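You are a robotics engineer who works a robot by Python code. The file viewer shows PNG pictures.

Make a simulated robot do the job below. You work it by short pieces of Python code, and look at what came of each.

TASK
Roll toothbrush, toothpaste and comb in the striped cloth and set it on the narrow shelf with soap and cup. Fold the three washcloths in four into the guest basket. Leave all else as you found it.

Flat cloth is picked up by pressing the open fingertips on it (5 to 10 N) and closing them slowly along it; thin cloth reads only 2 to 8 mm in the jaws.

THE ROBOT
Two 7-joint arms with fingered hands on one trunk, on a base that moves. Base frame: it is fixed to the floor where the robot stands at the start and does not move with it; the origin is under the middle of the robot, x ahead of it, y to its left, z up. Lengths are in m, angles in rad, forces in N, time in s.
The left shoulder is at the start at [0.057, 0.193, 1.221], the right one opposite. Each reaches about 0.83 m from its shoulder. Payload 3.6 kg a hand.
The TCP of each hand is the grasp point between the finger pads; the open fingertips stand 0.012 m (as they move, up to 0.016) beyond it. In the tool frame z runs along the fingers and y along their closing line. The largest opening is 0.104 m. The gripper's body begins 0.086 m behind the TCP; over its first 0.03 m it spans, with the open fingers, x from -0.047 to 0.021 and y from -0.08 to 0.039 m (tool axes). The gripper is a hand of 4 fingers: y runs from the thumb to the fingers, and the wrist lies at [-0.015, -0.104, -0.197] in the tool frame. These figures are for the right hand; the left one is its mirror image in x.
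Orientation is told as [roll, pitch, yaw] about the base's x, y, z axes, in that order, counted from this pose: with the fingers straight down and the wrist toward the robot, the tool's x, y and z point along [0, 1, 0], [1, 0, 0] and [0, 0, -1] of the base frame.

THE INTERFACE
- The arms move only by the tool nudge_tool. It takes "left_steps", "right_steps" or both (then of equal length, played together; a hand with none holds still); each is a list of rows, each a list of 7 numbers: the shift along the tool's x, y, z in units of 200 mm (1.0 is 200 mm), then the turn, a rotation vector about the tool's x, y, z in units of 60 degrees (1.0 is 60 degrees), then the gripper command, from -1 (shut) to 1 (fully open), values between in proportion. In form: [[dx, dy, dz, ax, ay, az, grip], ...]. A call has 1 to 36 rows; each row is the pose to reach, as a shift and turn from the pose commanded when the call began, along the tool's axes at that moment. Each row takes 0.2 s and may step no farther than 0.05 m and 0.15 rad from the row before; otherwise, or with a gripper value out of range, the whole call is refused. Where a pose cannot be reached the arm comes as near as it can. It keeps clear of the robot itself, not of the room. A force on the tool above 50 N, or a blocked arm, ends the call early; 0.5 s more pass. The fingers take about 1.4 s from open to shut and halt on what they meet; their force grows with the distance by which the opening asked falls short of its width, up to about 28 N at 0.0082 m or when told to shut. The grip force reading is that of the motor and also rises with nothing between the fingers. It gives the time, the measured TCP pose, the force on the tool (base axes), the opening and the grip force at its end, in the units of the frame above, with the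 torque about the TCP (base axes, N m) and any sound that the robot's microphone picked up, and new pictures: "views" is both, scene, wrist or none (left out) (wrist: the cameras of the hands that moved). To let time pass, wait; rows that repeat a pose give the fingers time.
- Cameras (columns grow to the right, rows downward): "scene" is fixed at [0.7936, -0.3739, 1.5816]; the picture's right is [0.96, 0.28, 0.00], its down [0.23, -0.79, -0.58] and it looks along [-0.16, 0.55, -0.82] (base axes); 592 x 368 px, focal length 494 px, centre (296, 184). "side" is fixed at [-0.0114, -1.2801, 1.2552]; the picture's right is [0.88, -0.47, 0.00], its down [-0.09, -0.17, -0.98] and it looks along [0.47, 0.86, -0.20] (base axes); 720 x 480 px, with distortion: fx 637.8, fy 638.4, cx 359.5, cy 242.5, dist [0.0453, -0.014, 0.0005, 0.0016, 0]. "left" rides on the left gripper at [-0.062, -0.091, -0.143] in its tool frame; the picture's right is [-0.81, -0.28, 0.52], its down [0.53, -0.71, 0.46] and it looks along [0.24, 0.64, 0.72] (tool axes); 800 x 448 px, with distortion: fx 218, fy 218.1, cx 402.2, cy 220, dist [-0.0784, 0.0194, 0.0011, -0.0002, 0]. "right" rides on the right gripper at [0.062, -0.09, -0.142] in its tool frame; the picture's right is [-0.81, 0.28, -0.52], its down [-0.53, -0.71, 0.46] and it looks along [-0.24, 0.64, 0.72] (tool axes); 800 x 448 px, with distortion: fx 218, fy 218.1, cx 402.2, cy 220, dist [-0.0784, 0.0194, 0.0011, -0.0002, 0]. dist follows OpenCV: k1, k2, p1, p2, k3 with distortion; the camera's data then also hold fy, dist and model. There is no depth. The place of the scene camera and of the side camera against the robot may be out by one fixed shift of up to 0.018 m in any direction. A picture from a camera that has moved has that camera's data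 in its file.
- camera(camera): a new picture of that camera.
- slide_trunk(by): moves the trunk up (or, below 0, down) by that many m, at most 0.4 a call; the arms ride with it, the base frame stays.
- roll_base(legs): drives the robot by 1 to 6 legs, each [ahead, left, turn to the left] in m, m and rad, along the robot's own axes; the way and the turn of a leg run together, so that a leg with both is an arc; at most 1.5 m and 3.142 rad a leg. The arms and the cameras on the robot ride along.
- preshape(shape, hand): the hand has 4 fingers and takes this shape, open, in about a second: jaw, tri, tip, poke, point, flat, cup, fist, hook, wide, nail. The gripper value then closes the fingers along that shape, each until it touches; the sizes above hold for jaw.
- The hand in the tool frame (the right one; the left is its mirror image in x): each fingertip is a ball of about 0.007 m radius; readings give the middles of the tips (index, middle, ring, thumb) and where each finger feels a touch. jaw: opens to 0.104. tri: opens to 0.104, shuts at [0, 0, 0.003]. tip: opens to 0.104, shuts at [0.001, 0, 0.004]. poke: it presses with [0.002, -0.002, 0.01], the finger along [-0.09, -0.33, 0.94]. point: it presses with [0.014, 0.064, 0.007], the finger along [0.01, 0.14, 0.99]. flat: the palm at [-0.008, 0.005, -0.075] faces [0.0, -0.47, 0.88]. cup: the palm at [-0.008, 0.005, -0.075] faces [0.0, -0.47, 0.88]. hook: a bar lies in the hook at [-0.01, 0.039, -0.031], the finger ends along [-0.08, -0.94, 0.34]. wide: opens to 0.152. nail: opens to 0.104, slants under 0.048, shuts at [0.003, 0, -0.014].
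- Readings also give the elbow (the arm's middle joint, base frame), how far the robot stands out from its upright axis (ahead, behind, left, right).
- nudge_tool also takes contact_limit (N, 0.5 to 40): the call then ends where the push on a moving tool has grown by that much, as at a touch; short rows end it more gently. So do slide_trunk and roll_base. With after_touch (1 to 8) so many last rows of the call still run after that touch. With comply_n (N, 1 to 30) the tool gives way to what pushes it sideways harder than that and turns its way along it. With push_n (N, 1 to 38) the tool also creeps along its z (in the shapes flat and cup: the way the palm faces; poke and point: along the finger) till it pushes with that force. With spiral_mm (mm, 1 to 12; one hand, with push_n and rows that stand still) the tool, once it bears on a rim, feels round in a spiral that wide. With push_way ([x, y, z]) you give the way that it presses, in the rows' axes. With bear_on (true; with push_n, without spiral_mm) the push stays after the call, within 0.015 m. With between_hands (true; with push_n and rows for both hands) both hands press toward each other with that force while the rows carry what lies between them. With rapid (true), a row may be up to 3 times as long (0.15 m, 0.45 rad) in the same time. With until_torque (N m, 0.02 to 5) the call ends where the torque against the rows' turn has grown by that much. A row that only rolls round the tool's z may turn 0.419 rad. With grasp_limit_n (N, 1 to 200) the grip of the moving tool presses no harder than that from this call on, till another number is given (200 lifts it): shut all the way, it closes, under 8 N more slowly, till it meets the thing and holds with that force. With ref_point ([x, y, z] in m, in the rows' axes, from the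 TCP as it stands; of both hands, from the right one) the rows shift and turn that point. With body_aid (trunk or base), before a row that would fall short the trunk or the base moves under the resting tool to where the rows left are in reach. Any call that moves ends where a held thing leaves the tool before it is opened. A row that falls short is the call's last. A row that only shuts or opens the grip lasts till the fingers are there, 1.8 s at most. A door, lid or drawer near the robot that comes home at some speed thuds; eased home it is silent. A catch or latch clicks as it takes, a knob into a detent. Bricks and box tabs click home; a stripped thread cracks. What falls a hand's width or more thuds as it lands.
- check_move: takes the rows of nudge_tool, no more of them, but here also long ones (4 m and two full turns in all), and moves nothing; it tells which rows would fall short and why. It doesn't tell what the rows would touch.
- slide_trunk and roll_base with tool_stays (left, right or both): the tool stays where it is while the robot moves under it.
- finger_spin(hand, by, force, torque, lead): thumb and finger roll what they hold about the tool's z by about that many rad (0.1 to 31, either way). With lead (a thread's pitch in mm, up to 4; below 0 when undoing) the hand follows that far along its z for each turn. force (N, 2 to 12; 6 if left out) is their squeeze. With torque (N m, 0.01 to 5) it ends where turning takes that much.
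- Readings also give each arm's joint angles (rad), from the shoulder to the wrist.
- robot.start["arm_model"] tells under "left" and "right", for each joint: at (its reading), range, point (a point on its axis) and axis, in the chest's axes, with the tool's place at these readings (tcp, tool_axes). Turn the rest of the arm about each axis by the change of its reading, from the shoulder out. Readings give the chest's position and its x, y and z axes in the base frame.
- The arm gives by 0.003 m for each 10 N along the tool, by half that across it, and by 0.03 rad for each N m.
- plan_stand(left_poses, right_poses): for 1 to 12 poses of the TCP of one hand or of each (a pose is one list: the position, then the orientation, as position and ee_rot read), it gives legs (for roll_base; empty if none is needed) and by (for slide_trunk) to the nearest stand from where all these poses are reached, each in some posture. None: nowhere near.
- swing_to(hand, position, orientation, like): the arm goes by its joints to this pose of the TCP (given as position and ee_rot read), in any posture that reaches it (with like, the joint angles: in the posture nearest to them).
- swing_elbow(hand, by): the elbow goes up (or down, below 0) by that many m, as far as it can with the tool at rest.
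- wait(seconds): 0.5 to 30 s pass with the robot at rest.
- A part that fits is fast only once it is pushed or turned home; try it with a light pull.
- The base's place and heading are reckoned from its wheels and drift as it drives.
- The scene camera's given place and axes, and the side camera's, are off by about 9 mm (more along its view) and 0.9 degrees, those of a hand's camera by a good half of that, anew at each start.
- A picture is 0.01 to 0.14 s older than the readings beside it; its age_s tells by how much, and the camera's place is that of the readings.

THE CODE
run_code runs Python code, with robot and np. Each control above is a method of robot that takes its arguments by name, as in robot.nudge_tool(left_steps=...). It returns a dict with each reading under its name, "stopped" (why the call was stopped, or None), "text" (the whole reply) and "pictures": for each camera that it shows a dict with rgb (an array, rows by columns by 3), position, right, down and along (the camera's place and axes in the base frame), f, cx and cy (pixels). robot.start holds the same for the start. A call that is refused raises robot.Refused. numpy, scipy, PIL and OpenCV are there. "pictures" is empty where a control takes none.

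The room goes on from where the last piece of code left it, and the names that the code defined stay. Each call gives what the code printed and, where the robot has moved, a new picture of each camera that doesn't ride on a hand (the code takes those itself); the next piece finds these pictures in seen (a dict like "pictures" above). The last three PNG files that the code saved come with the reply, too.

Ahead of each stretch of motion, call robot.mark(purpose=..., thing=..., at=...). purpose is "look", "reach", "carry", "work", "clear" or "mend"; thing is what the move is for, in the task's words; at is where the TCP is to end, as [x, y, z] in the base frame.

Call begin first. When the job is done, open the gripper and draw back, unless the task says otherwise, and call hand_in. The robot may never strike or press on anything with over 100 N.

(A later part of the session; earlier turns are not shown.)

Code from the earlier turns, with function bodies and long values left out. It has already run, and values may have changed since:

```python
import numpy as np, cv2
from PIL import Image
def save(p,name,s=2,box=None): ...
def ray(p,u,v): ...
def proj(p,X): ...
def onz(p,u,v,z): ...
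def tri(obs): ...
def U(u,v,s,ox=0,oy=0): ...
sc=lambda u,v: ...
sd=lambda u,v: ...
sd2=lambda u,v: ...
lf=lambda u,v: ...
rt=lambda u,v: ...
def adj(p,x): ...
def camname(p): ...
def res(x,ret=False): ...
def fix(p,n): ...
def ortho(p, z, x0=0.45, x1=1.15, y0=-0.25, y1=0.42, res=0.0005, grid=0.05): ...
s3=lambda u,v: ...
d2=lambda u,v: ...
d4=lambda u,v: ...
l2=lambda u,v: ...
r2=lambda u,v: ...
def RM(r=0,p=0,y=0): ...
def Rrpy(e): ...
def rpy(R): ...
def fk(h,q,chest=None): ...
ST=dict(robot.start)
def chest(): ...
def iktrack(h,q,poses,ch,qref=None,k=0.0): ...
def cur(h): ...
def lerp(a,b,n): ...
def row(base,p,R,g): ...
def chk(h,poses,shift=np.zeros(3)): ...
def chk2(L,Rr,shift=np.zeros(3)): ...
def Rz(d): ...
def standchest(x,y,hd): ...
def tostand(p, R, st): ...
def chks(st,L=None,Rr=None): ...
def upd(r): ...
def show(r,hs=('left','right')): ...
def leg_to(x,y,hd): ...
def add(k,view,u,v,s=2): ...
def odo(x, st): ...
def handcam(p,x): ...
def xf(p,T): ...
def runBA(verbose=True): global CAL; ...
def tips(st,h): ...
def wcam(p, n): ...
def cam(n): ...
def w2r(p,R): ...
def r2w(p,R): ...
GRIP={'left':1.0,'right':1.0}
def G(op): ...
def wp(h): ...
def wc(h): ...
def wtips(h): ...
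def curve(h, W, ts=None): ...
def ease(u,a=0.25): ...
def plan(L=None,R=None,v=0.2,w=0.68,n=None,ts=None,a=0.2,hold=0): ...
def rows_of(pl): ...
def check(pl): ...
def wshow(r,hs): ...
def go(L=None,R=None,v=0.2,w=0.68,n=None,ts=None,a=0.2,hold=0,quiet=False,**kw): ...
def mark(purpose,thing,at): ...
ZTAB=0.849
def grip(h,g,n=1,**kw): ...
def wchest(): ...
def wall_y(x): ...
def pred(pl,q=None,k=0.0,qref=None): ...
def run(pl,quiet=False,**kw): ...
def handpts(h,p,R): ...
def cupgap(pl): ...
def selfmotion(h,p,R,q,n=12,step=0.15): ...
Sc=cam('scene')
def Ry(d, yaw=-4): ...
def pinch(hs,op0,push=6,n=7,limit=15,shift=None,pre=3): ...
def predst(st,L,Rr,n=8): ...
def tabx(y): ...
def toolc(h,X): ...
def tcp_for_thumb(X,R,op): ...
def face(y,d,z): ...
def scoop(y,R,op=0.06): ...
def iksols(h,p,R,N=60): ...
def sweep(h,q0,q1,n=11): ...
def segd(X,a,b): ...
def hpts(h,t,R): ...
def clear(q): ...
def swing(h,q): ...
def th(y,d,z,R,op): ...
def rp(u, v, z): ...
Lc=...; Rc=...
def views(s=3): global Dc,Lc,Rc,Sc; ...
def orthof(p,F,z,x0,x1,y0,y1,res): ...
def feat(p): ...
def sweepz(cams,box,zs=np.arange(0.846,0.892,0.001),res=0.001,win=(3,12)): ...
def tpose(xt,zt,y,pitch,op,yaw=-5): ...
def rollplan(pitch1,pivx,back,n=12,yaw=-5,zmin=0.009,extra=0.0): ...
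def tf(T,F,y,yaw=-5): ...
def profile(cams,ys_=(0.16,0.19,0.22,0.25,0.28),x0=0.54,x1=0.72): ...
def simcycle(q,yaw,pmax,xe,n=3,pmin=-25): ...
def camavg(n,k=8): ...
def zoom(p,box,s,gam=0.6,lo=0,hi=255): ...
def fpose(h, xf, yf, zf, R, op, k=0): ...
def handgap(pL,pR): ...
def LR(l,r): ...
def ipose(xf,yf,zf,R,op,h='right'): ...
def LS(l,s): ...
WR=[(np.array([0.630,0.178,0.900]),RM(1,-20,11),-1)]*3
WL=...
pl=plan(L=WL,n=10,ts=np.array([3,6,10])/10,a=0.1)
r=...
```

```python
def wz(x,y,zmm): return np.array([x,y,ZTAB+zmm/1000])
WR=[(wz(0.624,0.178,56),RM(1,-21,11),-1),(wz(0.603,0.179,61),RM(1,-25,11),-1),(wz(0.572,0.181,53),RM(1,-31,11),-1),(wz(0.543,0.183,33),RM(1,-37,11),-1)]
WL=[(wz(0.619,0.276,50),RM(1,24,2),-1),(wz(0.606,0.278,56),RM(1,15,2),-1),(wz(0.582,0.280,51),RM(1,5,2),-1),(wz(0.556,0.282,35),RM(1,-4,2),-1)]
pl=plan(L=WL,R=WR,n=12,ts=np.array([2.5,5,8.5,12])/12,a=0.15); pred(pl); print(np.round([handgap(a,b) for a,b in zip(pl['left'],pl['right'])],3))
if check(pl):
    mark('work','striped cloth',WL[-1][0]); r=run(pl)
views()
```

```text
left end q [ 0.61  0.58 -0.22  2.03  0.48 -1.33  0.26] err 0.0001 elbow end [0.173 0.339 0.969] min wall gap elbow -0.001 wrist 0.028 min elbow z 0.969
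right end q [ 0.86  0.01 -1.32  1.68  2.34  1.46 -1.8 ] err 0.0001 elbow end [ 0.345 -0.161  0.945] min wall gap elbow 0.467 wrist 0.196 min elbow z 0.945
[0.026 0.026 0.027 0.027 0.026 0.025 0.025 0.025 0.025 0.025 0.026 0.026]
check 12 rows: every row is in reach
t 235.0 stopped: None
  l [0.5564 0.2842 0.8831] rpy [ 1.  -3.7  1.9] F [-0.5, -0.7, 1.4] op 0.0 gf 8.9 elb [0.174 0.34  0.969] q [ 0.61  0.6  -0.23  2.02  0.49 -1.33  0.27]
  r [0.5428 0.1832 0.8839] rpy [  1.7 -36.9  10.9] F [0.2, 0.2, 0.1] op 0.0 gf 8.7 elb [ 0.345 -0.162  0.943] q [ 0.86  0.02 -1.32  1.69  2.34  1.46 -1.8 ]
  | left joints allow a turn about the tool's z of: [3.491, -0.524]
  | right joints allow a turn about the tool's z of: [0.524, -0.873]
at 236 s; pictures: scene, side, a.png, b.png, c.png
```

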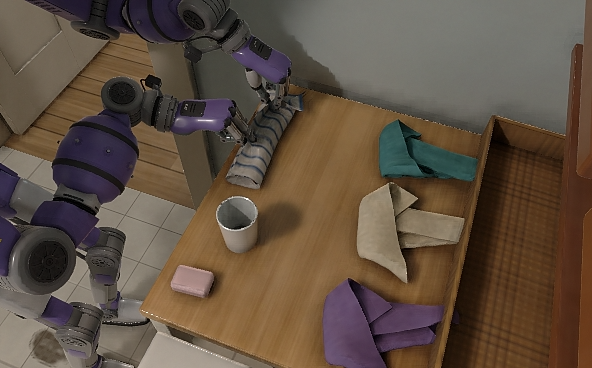

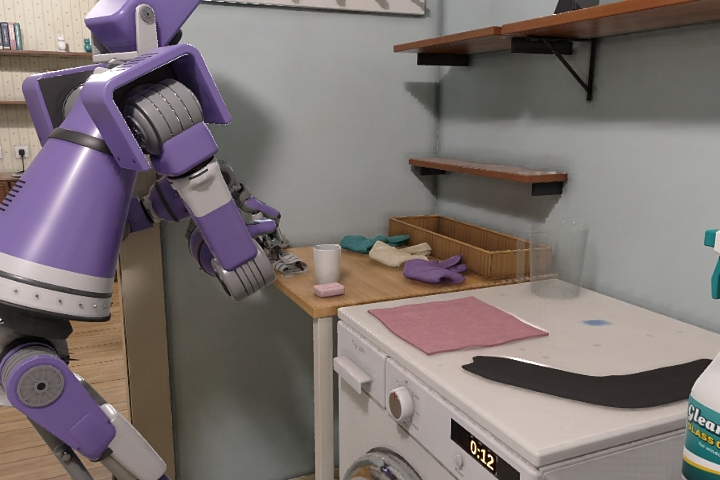

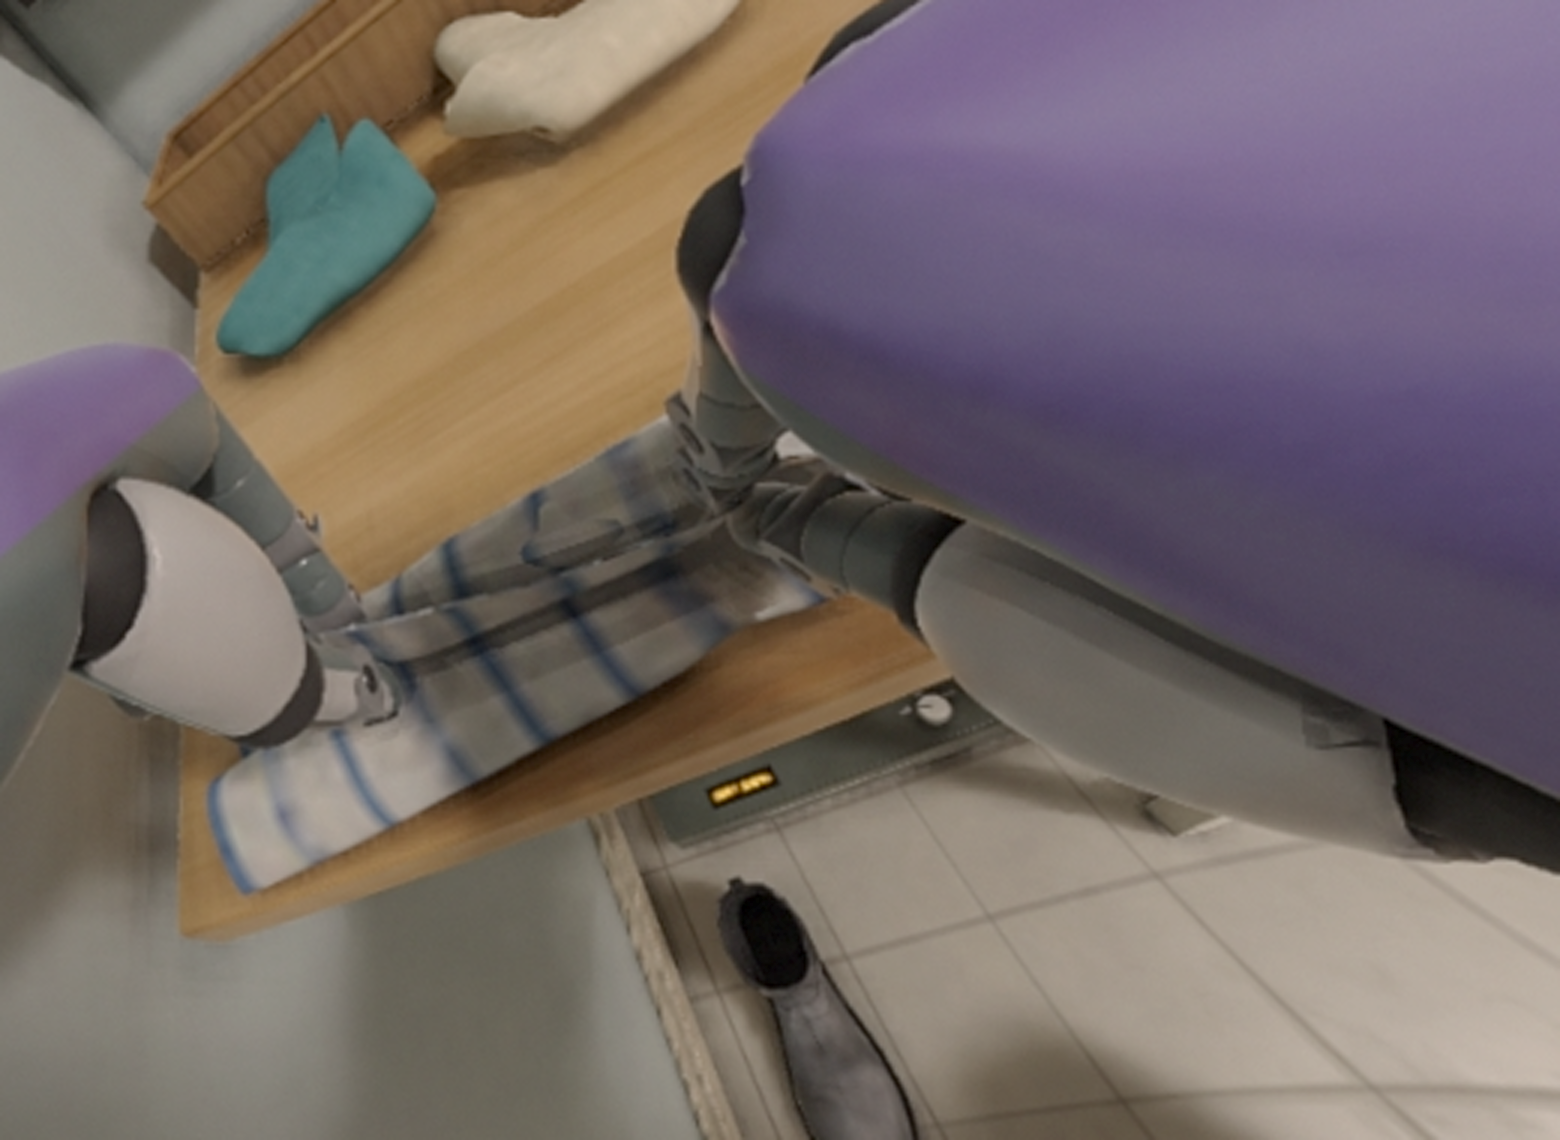

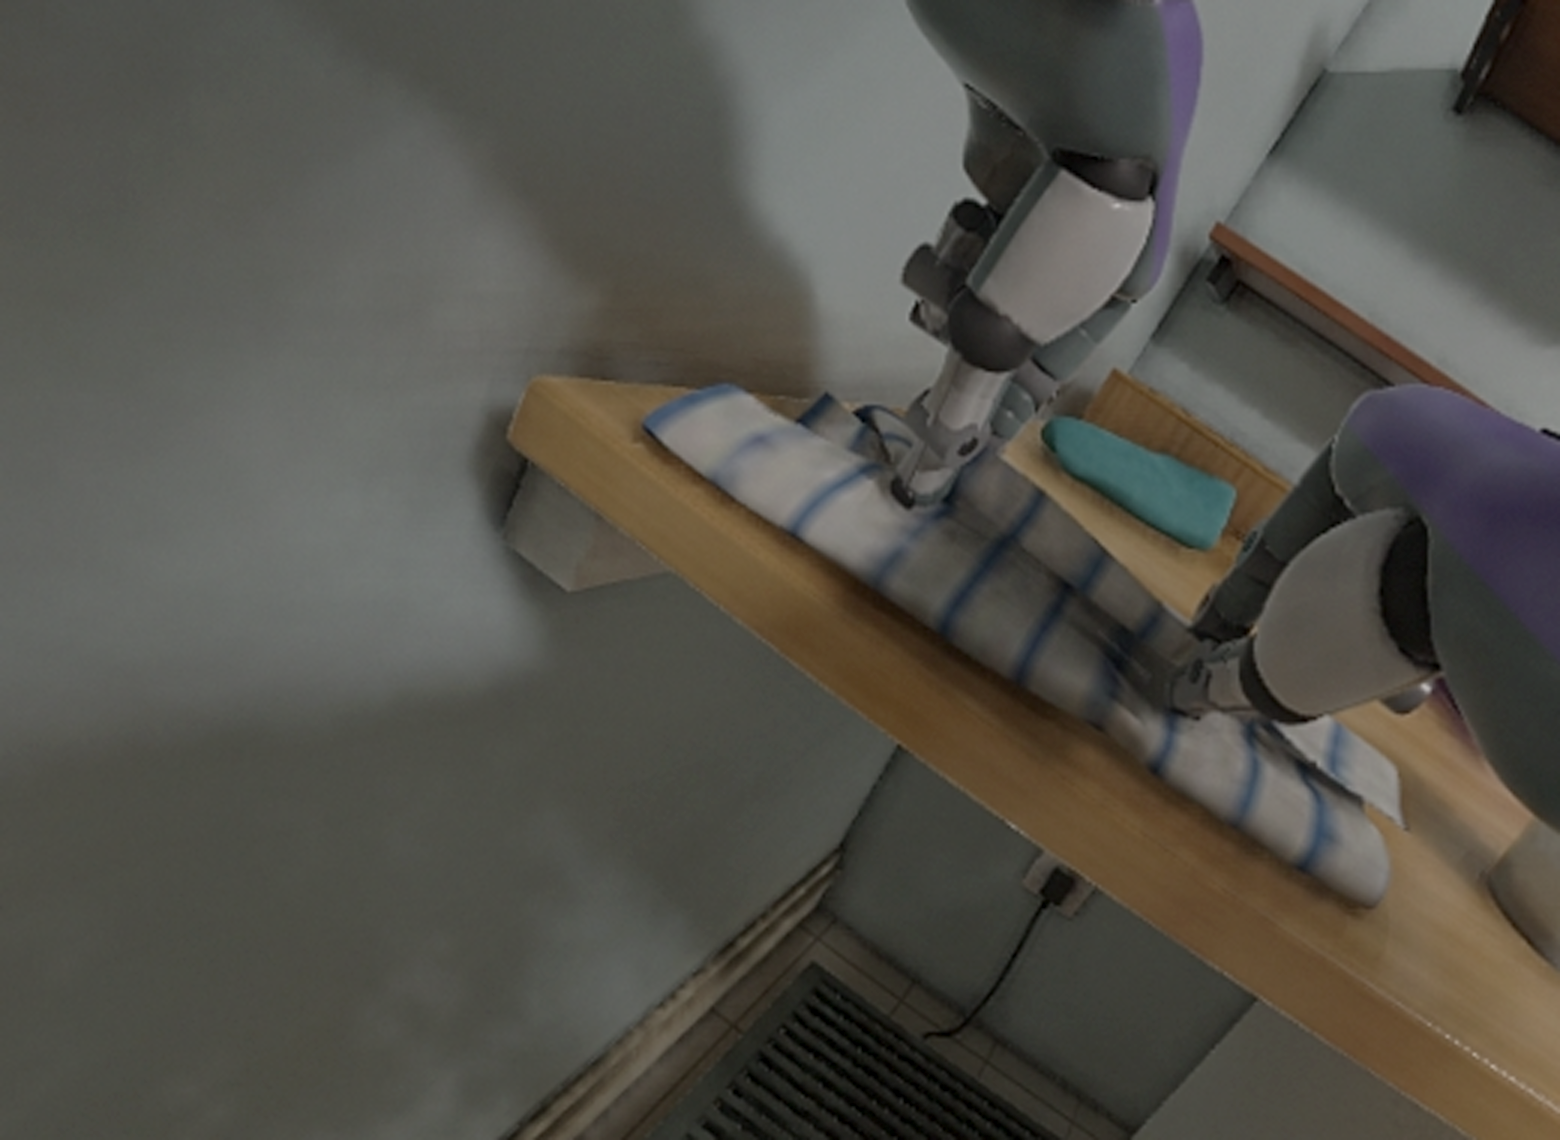

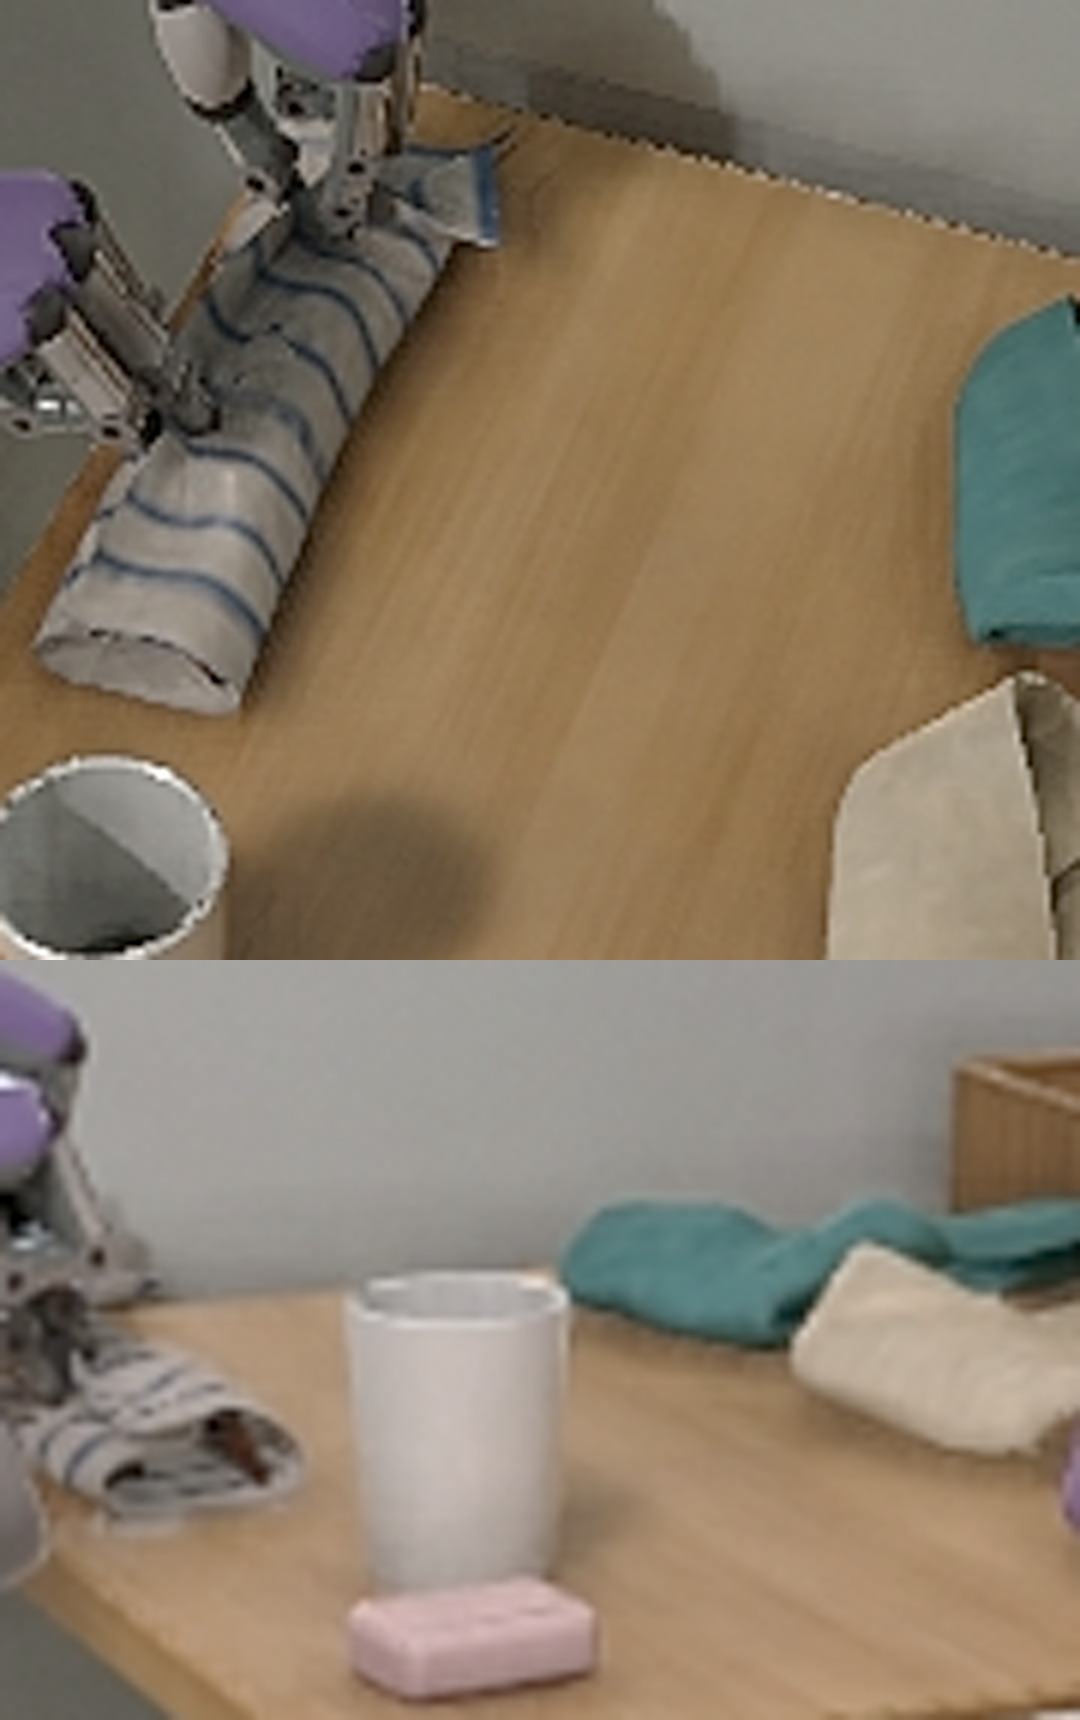

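```python
Sa=camavg('scene',3); Ra=camavg('right',2)
Image.fromarray(zoom(Sa,(245,75,320,135),16,0.75,0,210)).save('a.png')
Image.fromarray(zoom(Ra,(205,150,375,260),8,0.7,0,180)).save('b.png')
for s in selfmotion('left',*wp('left'),ST['left_joint angles'],7)[7:]: print(s)
print('corner',onz(Sc,*U(497,243,6,220,70),ZTAB+0.01),onz(Sc,*U(497,243,6,220,70),ZTAB+0.03))
print('fold top',tri([(Sc,*U(490,150,6,220,70)),(Rc,*U(872,410,3,0,40))]))
print((wtips('left')-[0,0,ZTAB]).round(4),(wtips('right')-[0,0,ZTAB]).round(4))
```

```text
(1, array([ 0.6 ,  0.51, -0.16,  2.02,  0.45, -1.37,  0.18]), array([0.176, 0.322, 0.958]))
(2, array([ 0.59,  0.42, -0.09,  2.02,  0.42, -1.41,  0.1 ]), array([0.179, 0.3  , 0.946]))
(3, array([ 0.58,  0.34, -0.03,  2.02,  0.38, -1.45,  0.01]), array([0.185, 0.277, 0.937]))
(4, array([ 0.58,  0.25,  0.04,  2.02,  0.34, -1.48, -0.08]), array([0.191, 0.253, 0.929]))
(5, array([ 0.59,  0.16,  0.1 ,  2.02,  0.29, -1.51, -0.17]), array([0.199, 0.229, 0.925]))
(6, array([ 0.6 ,  0.07,  0.16,  2.02,  0.24, -1.53, -0.26]), array([0.208, 0.205, 0.922]))
(7, array([ 0.61, -0.01,  0.22,  2.02,  0.19, -1.55, -0.35]), array([0.218, 0.182, 0.923]))
corner [0.6115095  0.30552646 0.859     ] [0.61658203 0.28708017 0.879     ]
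fold top (array([0.60048542, 0.33439313, 0.87165112]), [0.2, 0.2])
[[0.5627 0.2832 0.03  ]
 [0.5497 0.2925 0.093 ]
 [0.5481 0.3082 0.1006]
 [0.5502 0.2842 0.0294]] [[0.5506 0.1868 0.0343]
 [0.5089 0.1649 0.0813]
 [0.5063 0.1473 0.0847]
 [0.5396 0.1832 0.0277]]
at 237 s; pictures: a.png, b.png
```

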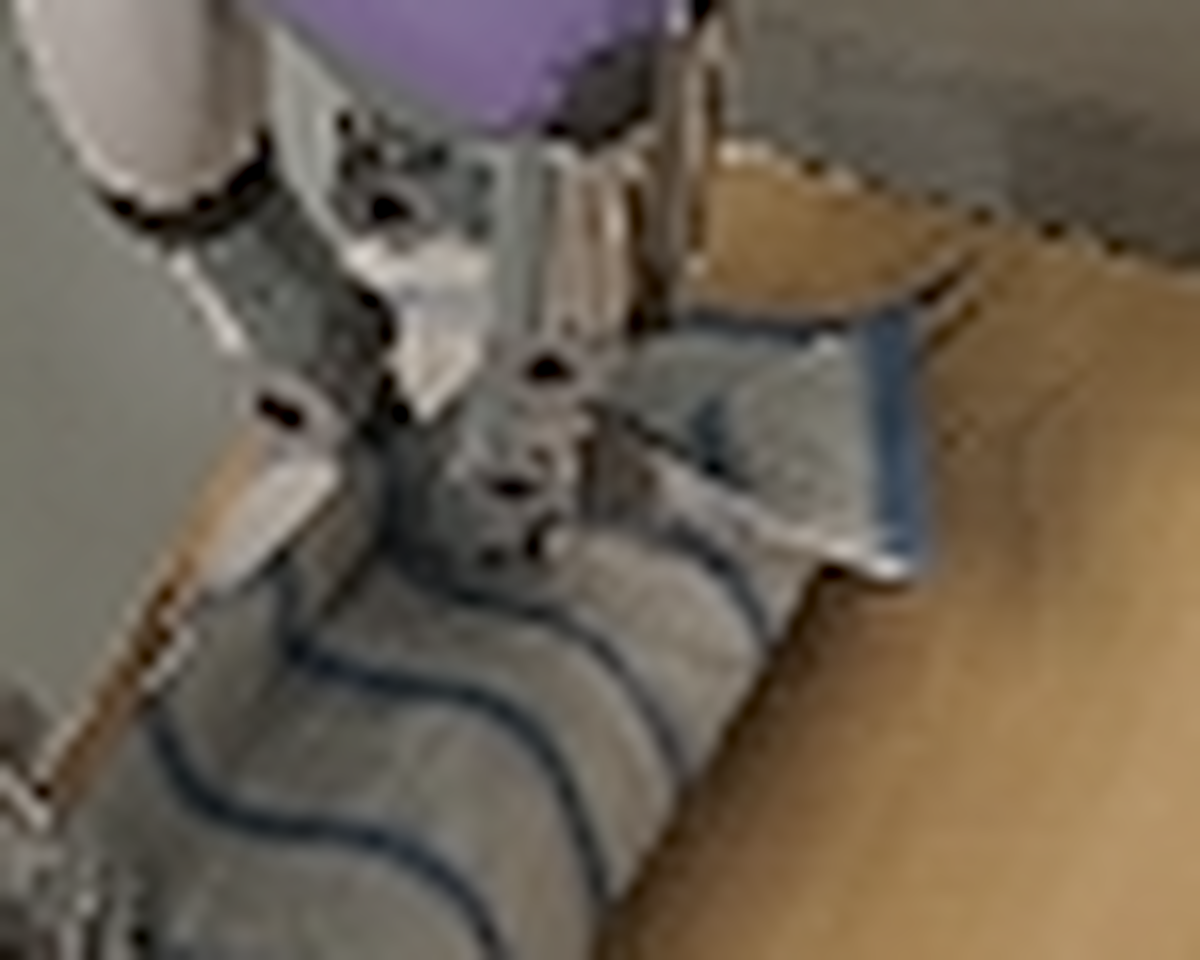

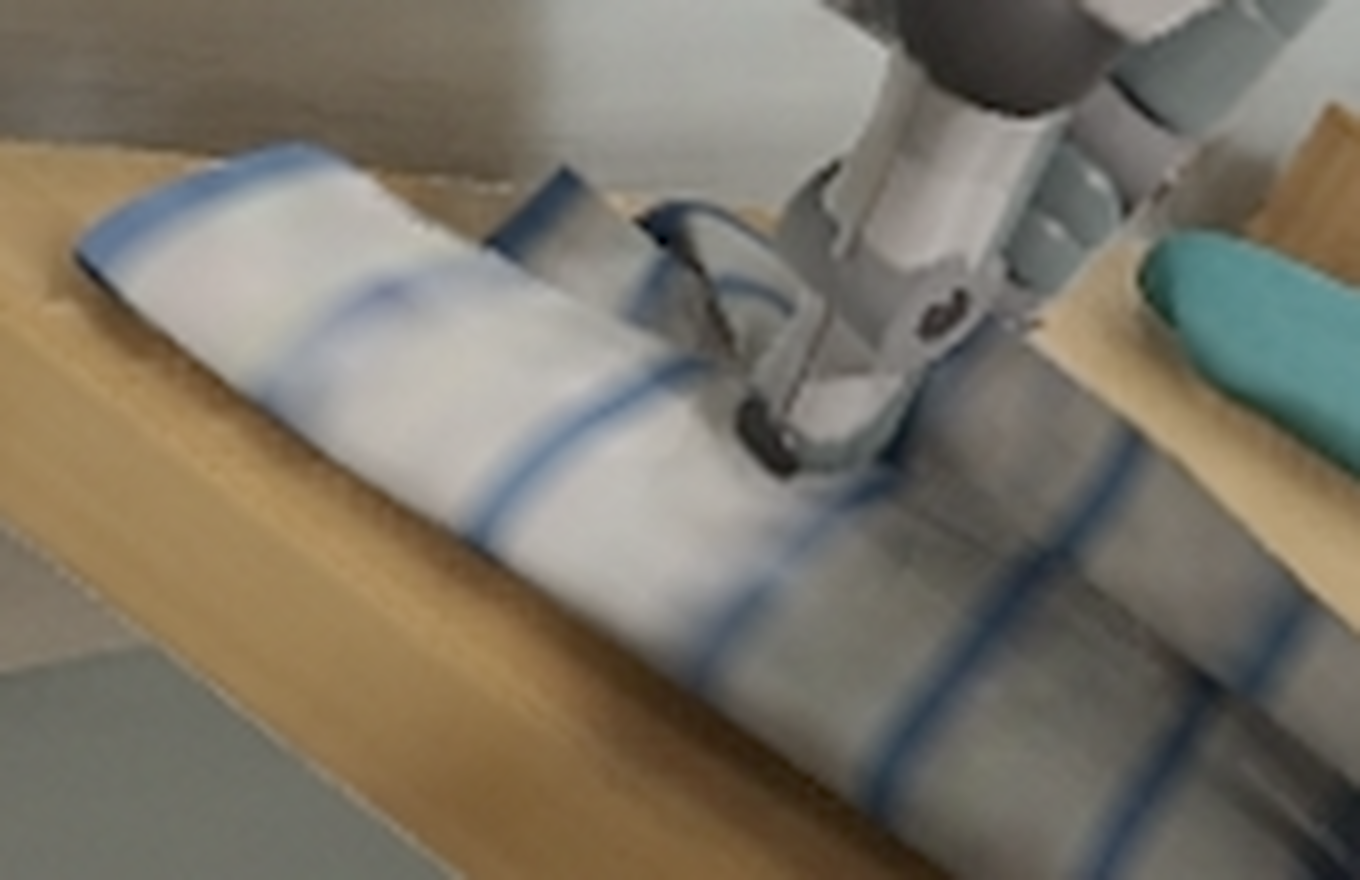

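```python
WL=[(wz(0.557,0.287,36),RM(1,-4,3),G(0.007)),(wz(0.556,0.308,36),RM(3,-7,9),G(0.007)),(wz(0.552,0.326,35),RM(6,-10,14),G(0.008)),(wz(0.541,0.327,33),RM(6,-14,14),G(0.016))]
mark('work','striped cloth',WL[-1][0])
r=upd(robot.swing_elbow(hand='left',by=-0.042)); wshow(r,['left'])
GRIP['left']=G(0.003)
pl=plan(L=WL,n=11,ts=np.array([2,5,8.5,11])/11,a=0.1); pred(pl); print(np.round([handgap(a,wc('right')) for a in pl['left']],3))
if check(pl): r=run(pl)
views()
```

```text
t 237.9 stopped: None
  l [0.5566 0.2843 0.8827] rpy [ 1.1 -4.1  1.9] F [-0.2, -0.7, -0.1] op 0.0 gf 7.8 elb [0.182 0.264 0.93 ] q [ 0.57  0.29  0.01  2.02  0.35 -1.46 -0.04]
left end q [ 0.41  0.26  0.06  2.12  0.11 -1.25  0.08] err 0.0002 elbow end [0.141 0.246 0.921] min wall gap elbow 0.076 wrist 0.034 min elbow z 0.921
[0.025 0.026 0.026 0.025 0.024 0.022 0.02  0.019 0.019 0.018 0.015]
check 11 rows: every row is in reach
t 240.7 stopped: None
  l [0.5432 0.3298 0.8805] rpy [  6.2 -14.1  14.1] F [0.0, -0.6, -0.7] op 0.0137 gf 0.1 elb [0.143 0.248 0.921] q [ 0.41  0.26  0.06  2.11  0.11 -1.24  0.08]
  | left joints allow a turn about the tool's z of: [4.014, 0.0]
at 241 s; pictures: scene, side, a.png, b.png, c.png
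```

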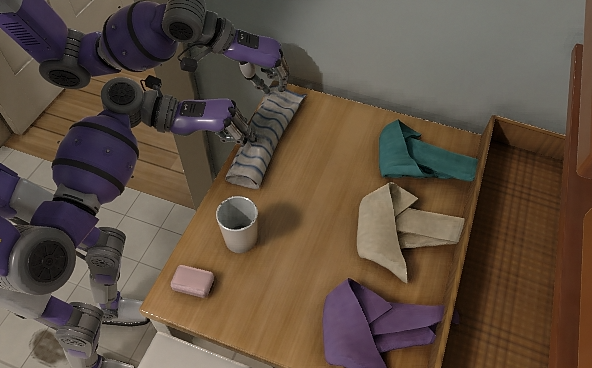

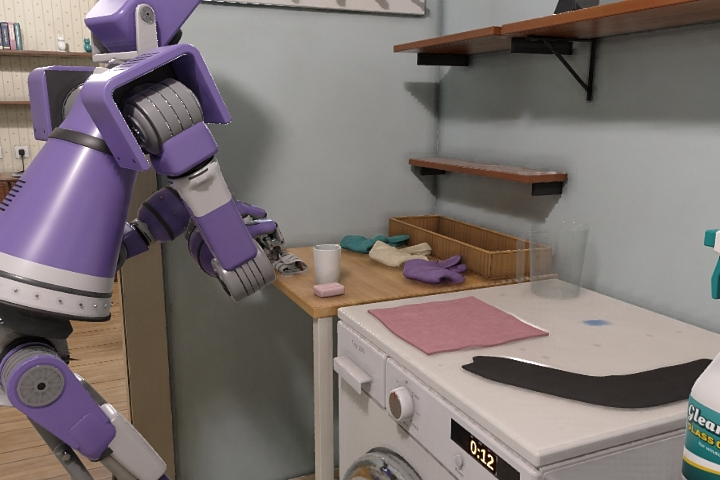

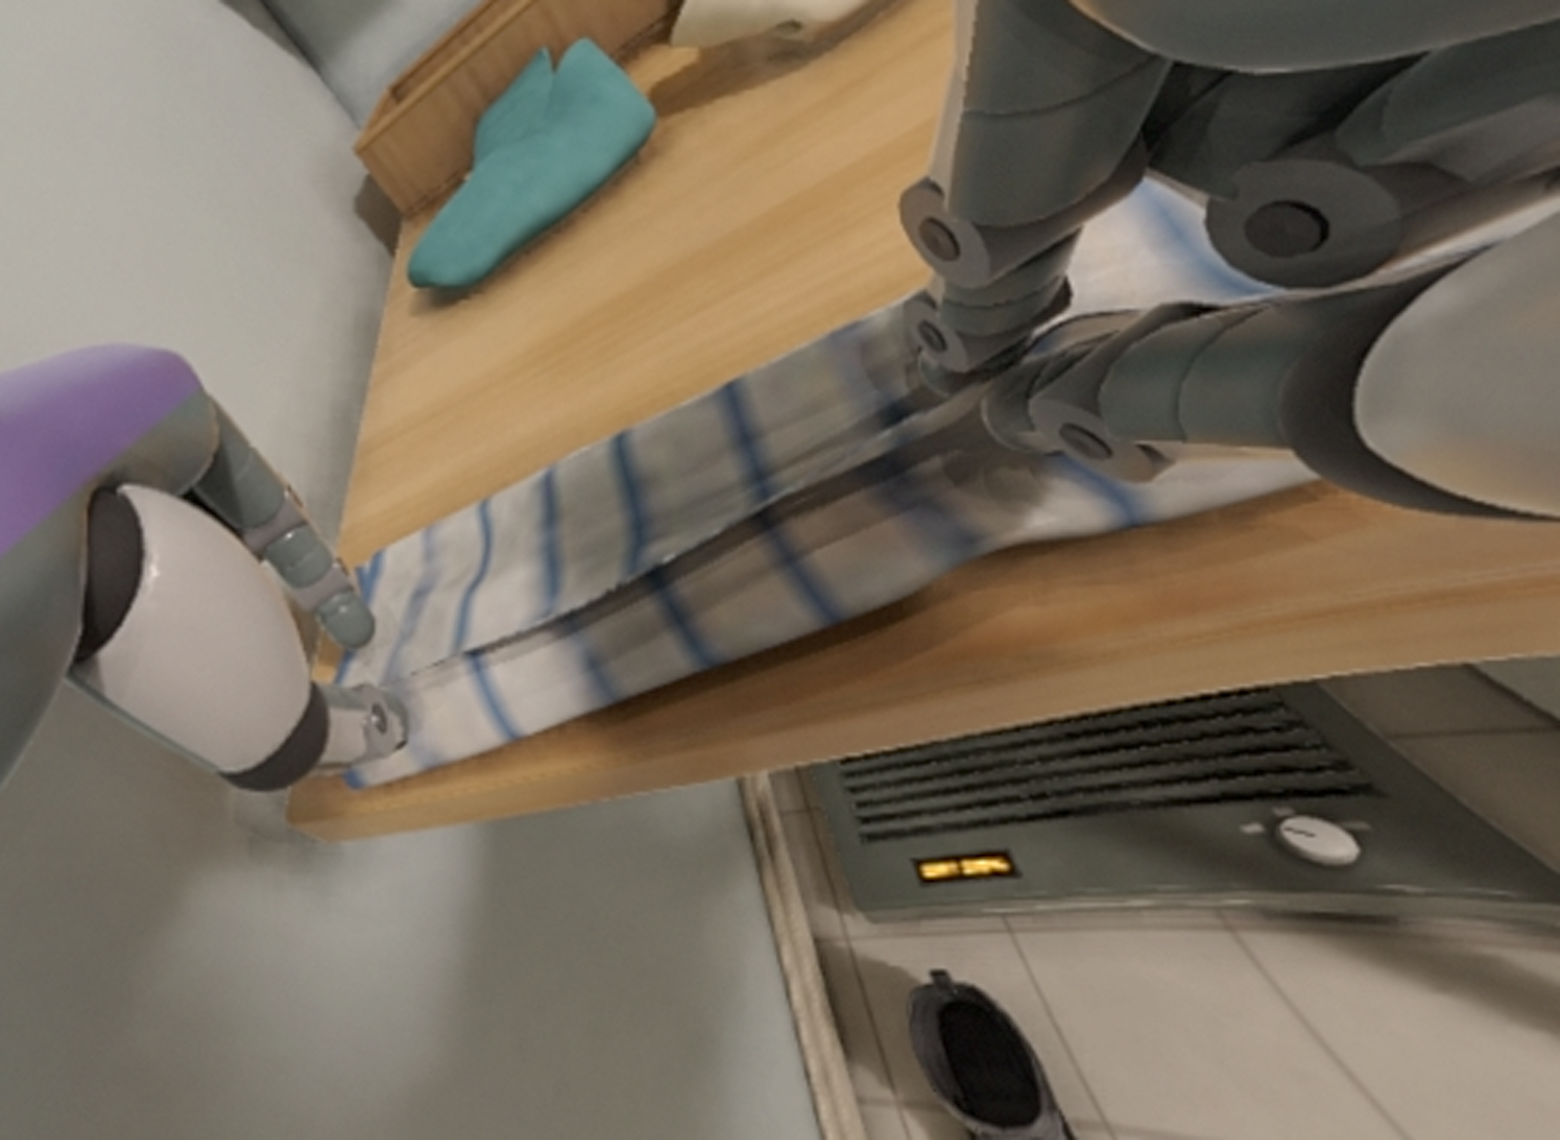

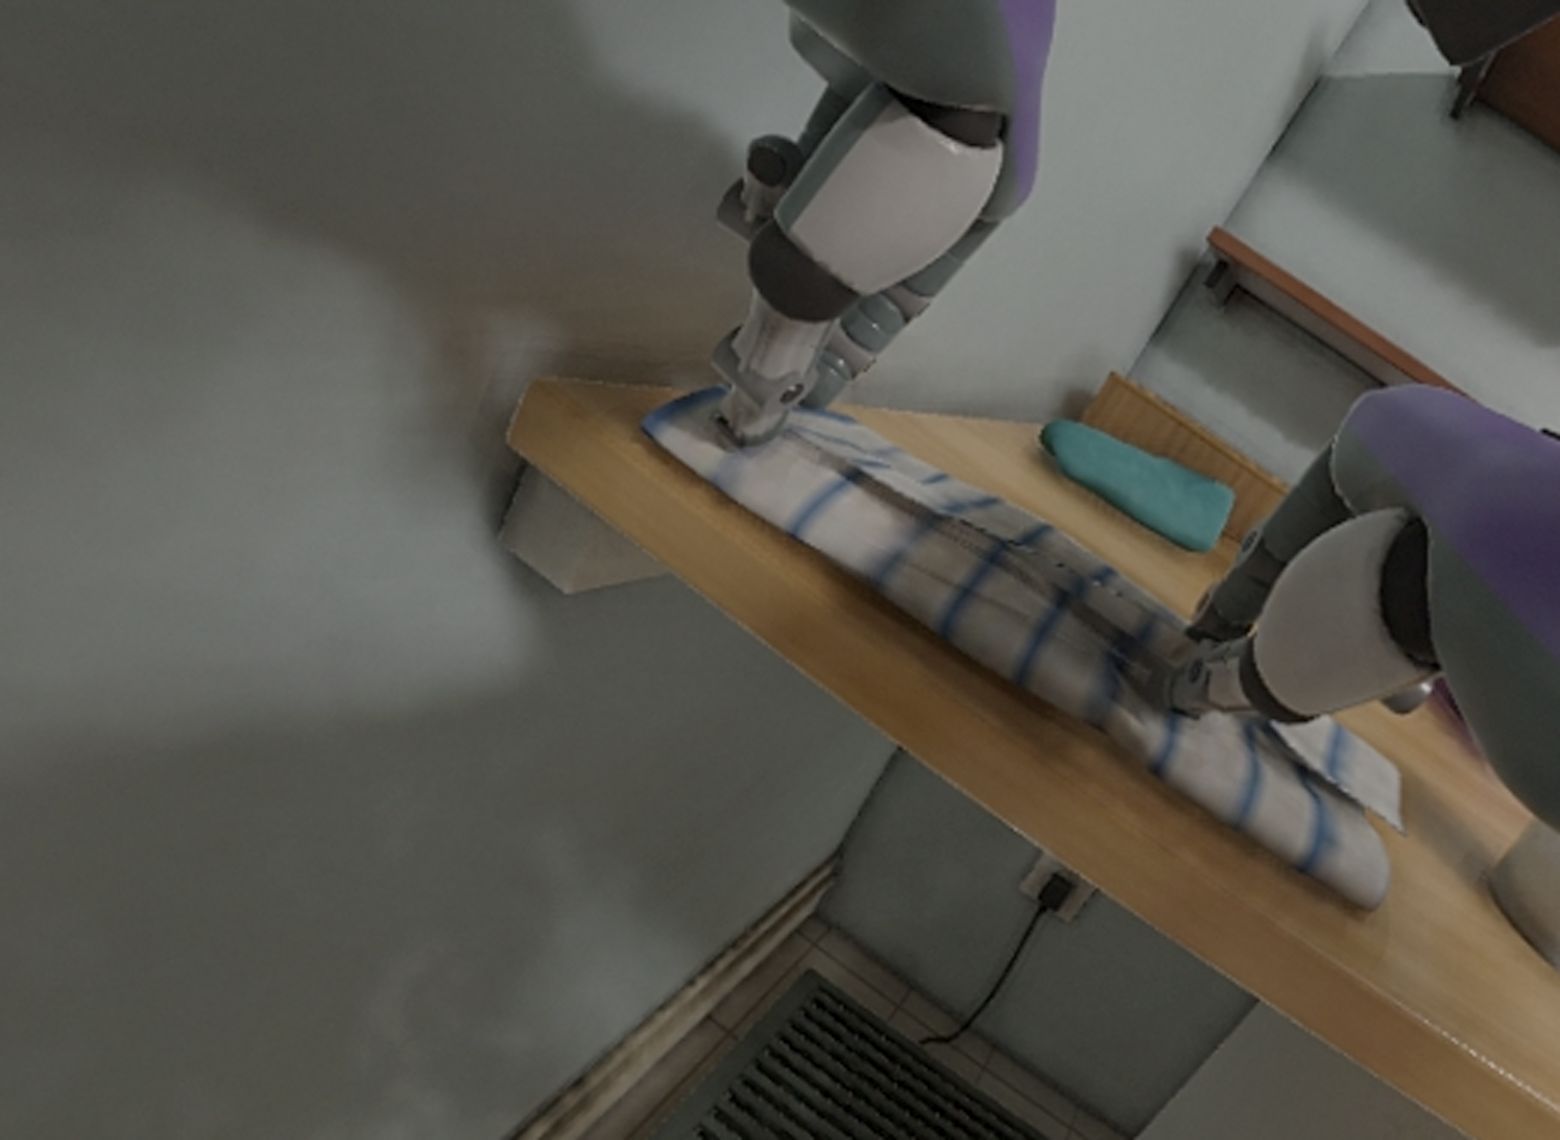

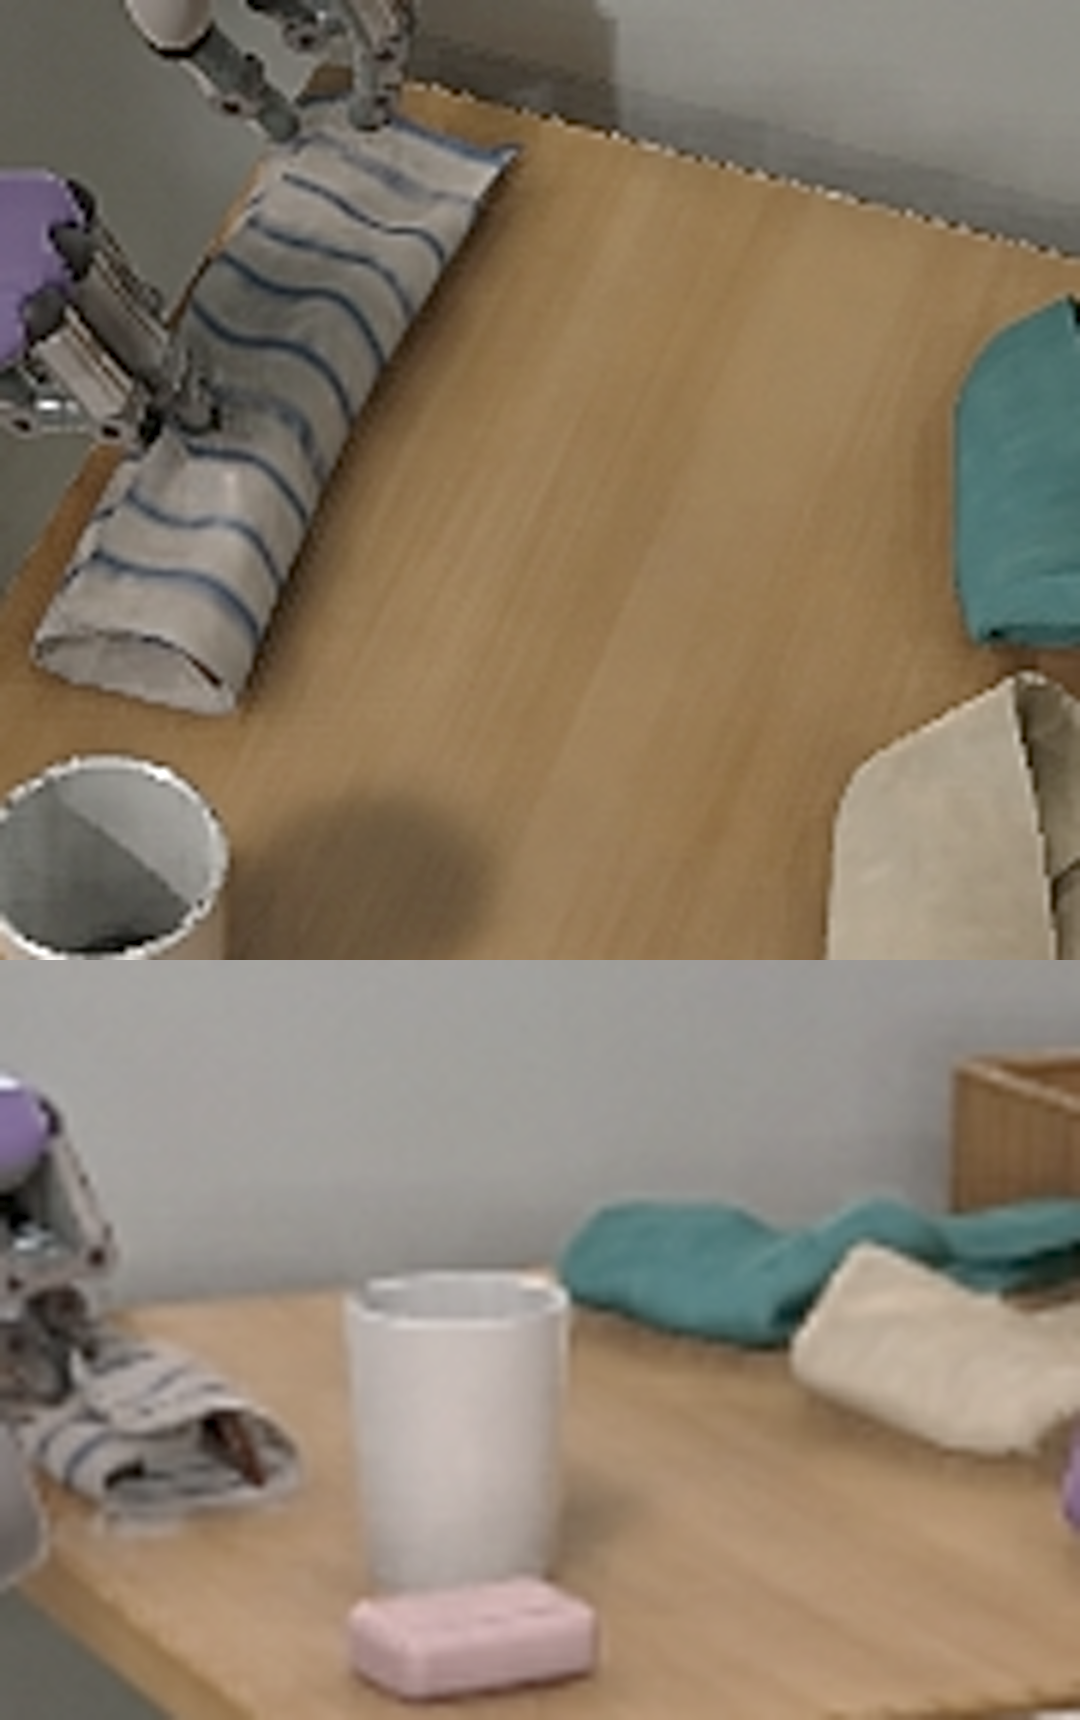

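```python
import inspect
views()
```

```text
at 241 s; pictures: a.png, b.png, c.png
```

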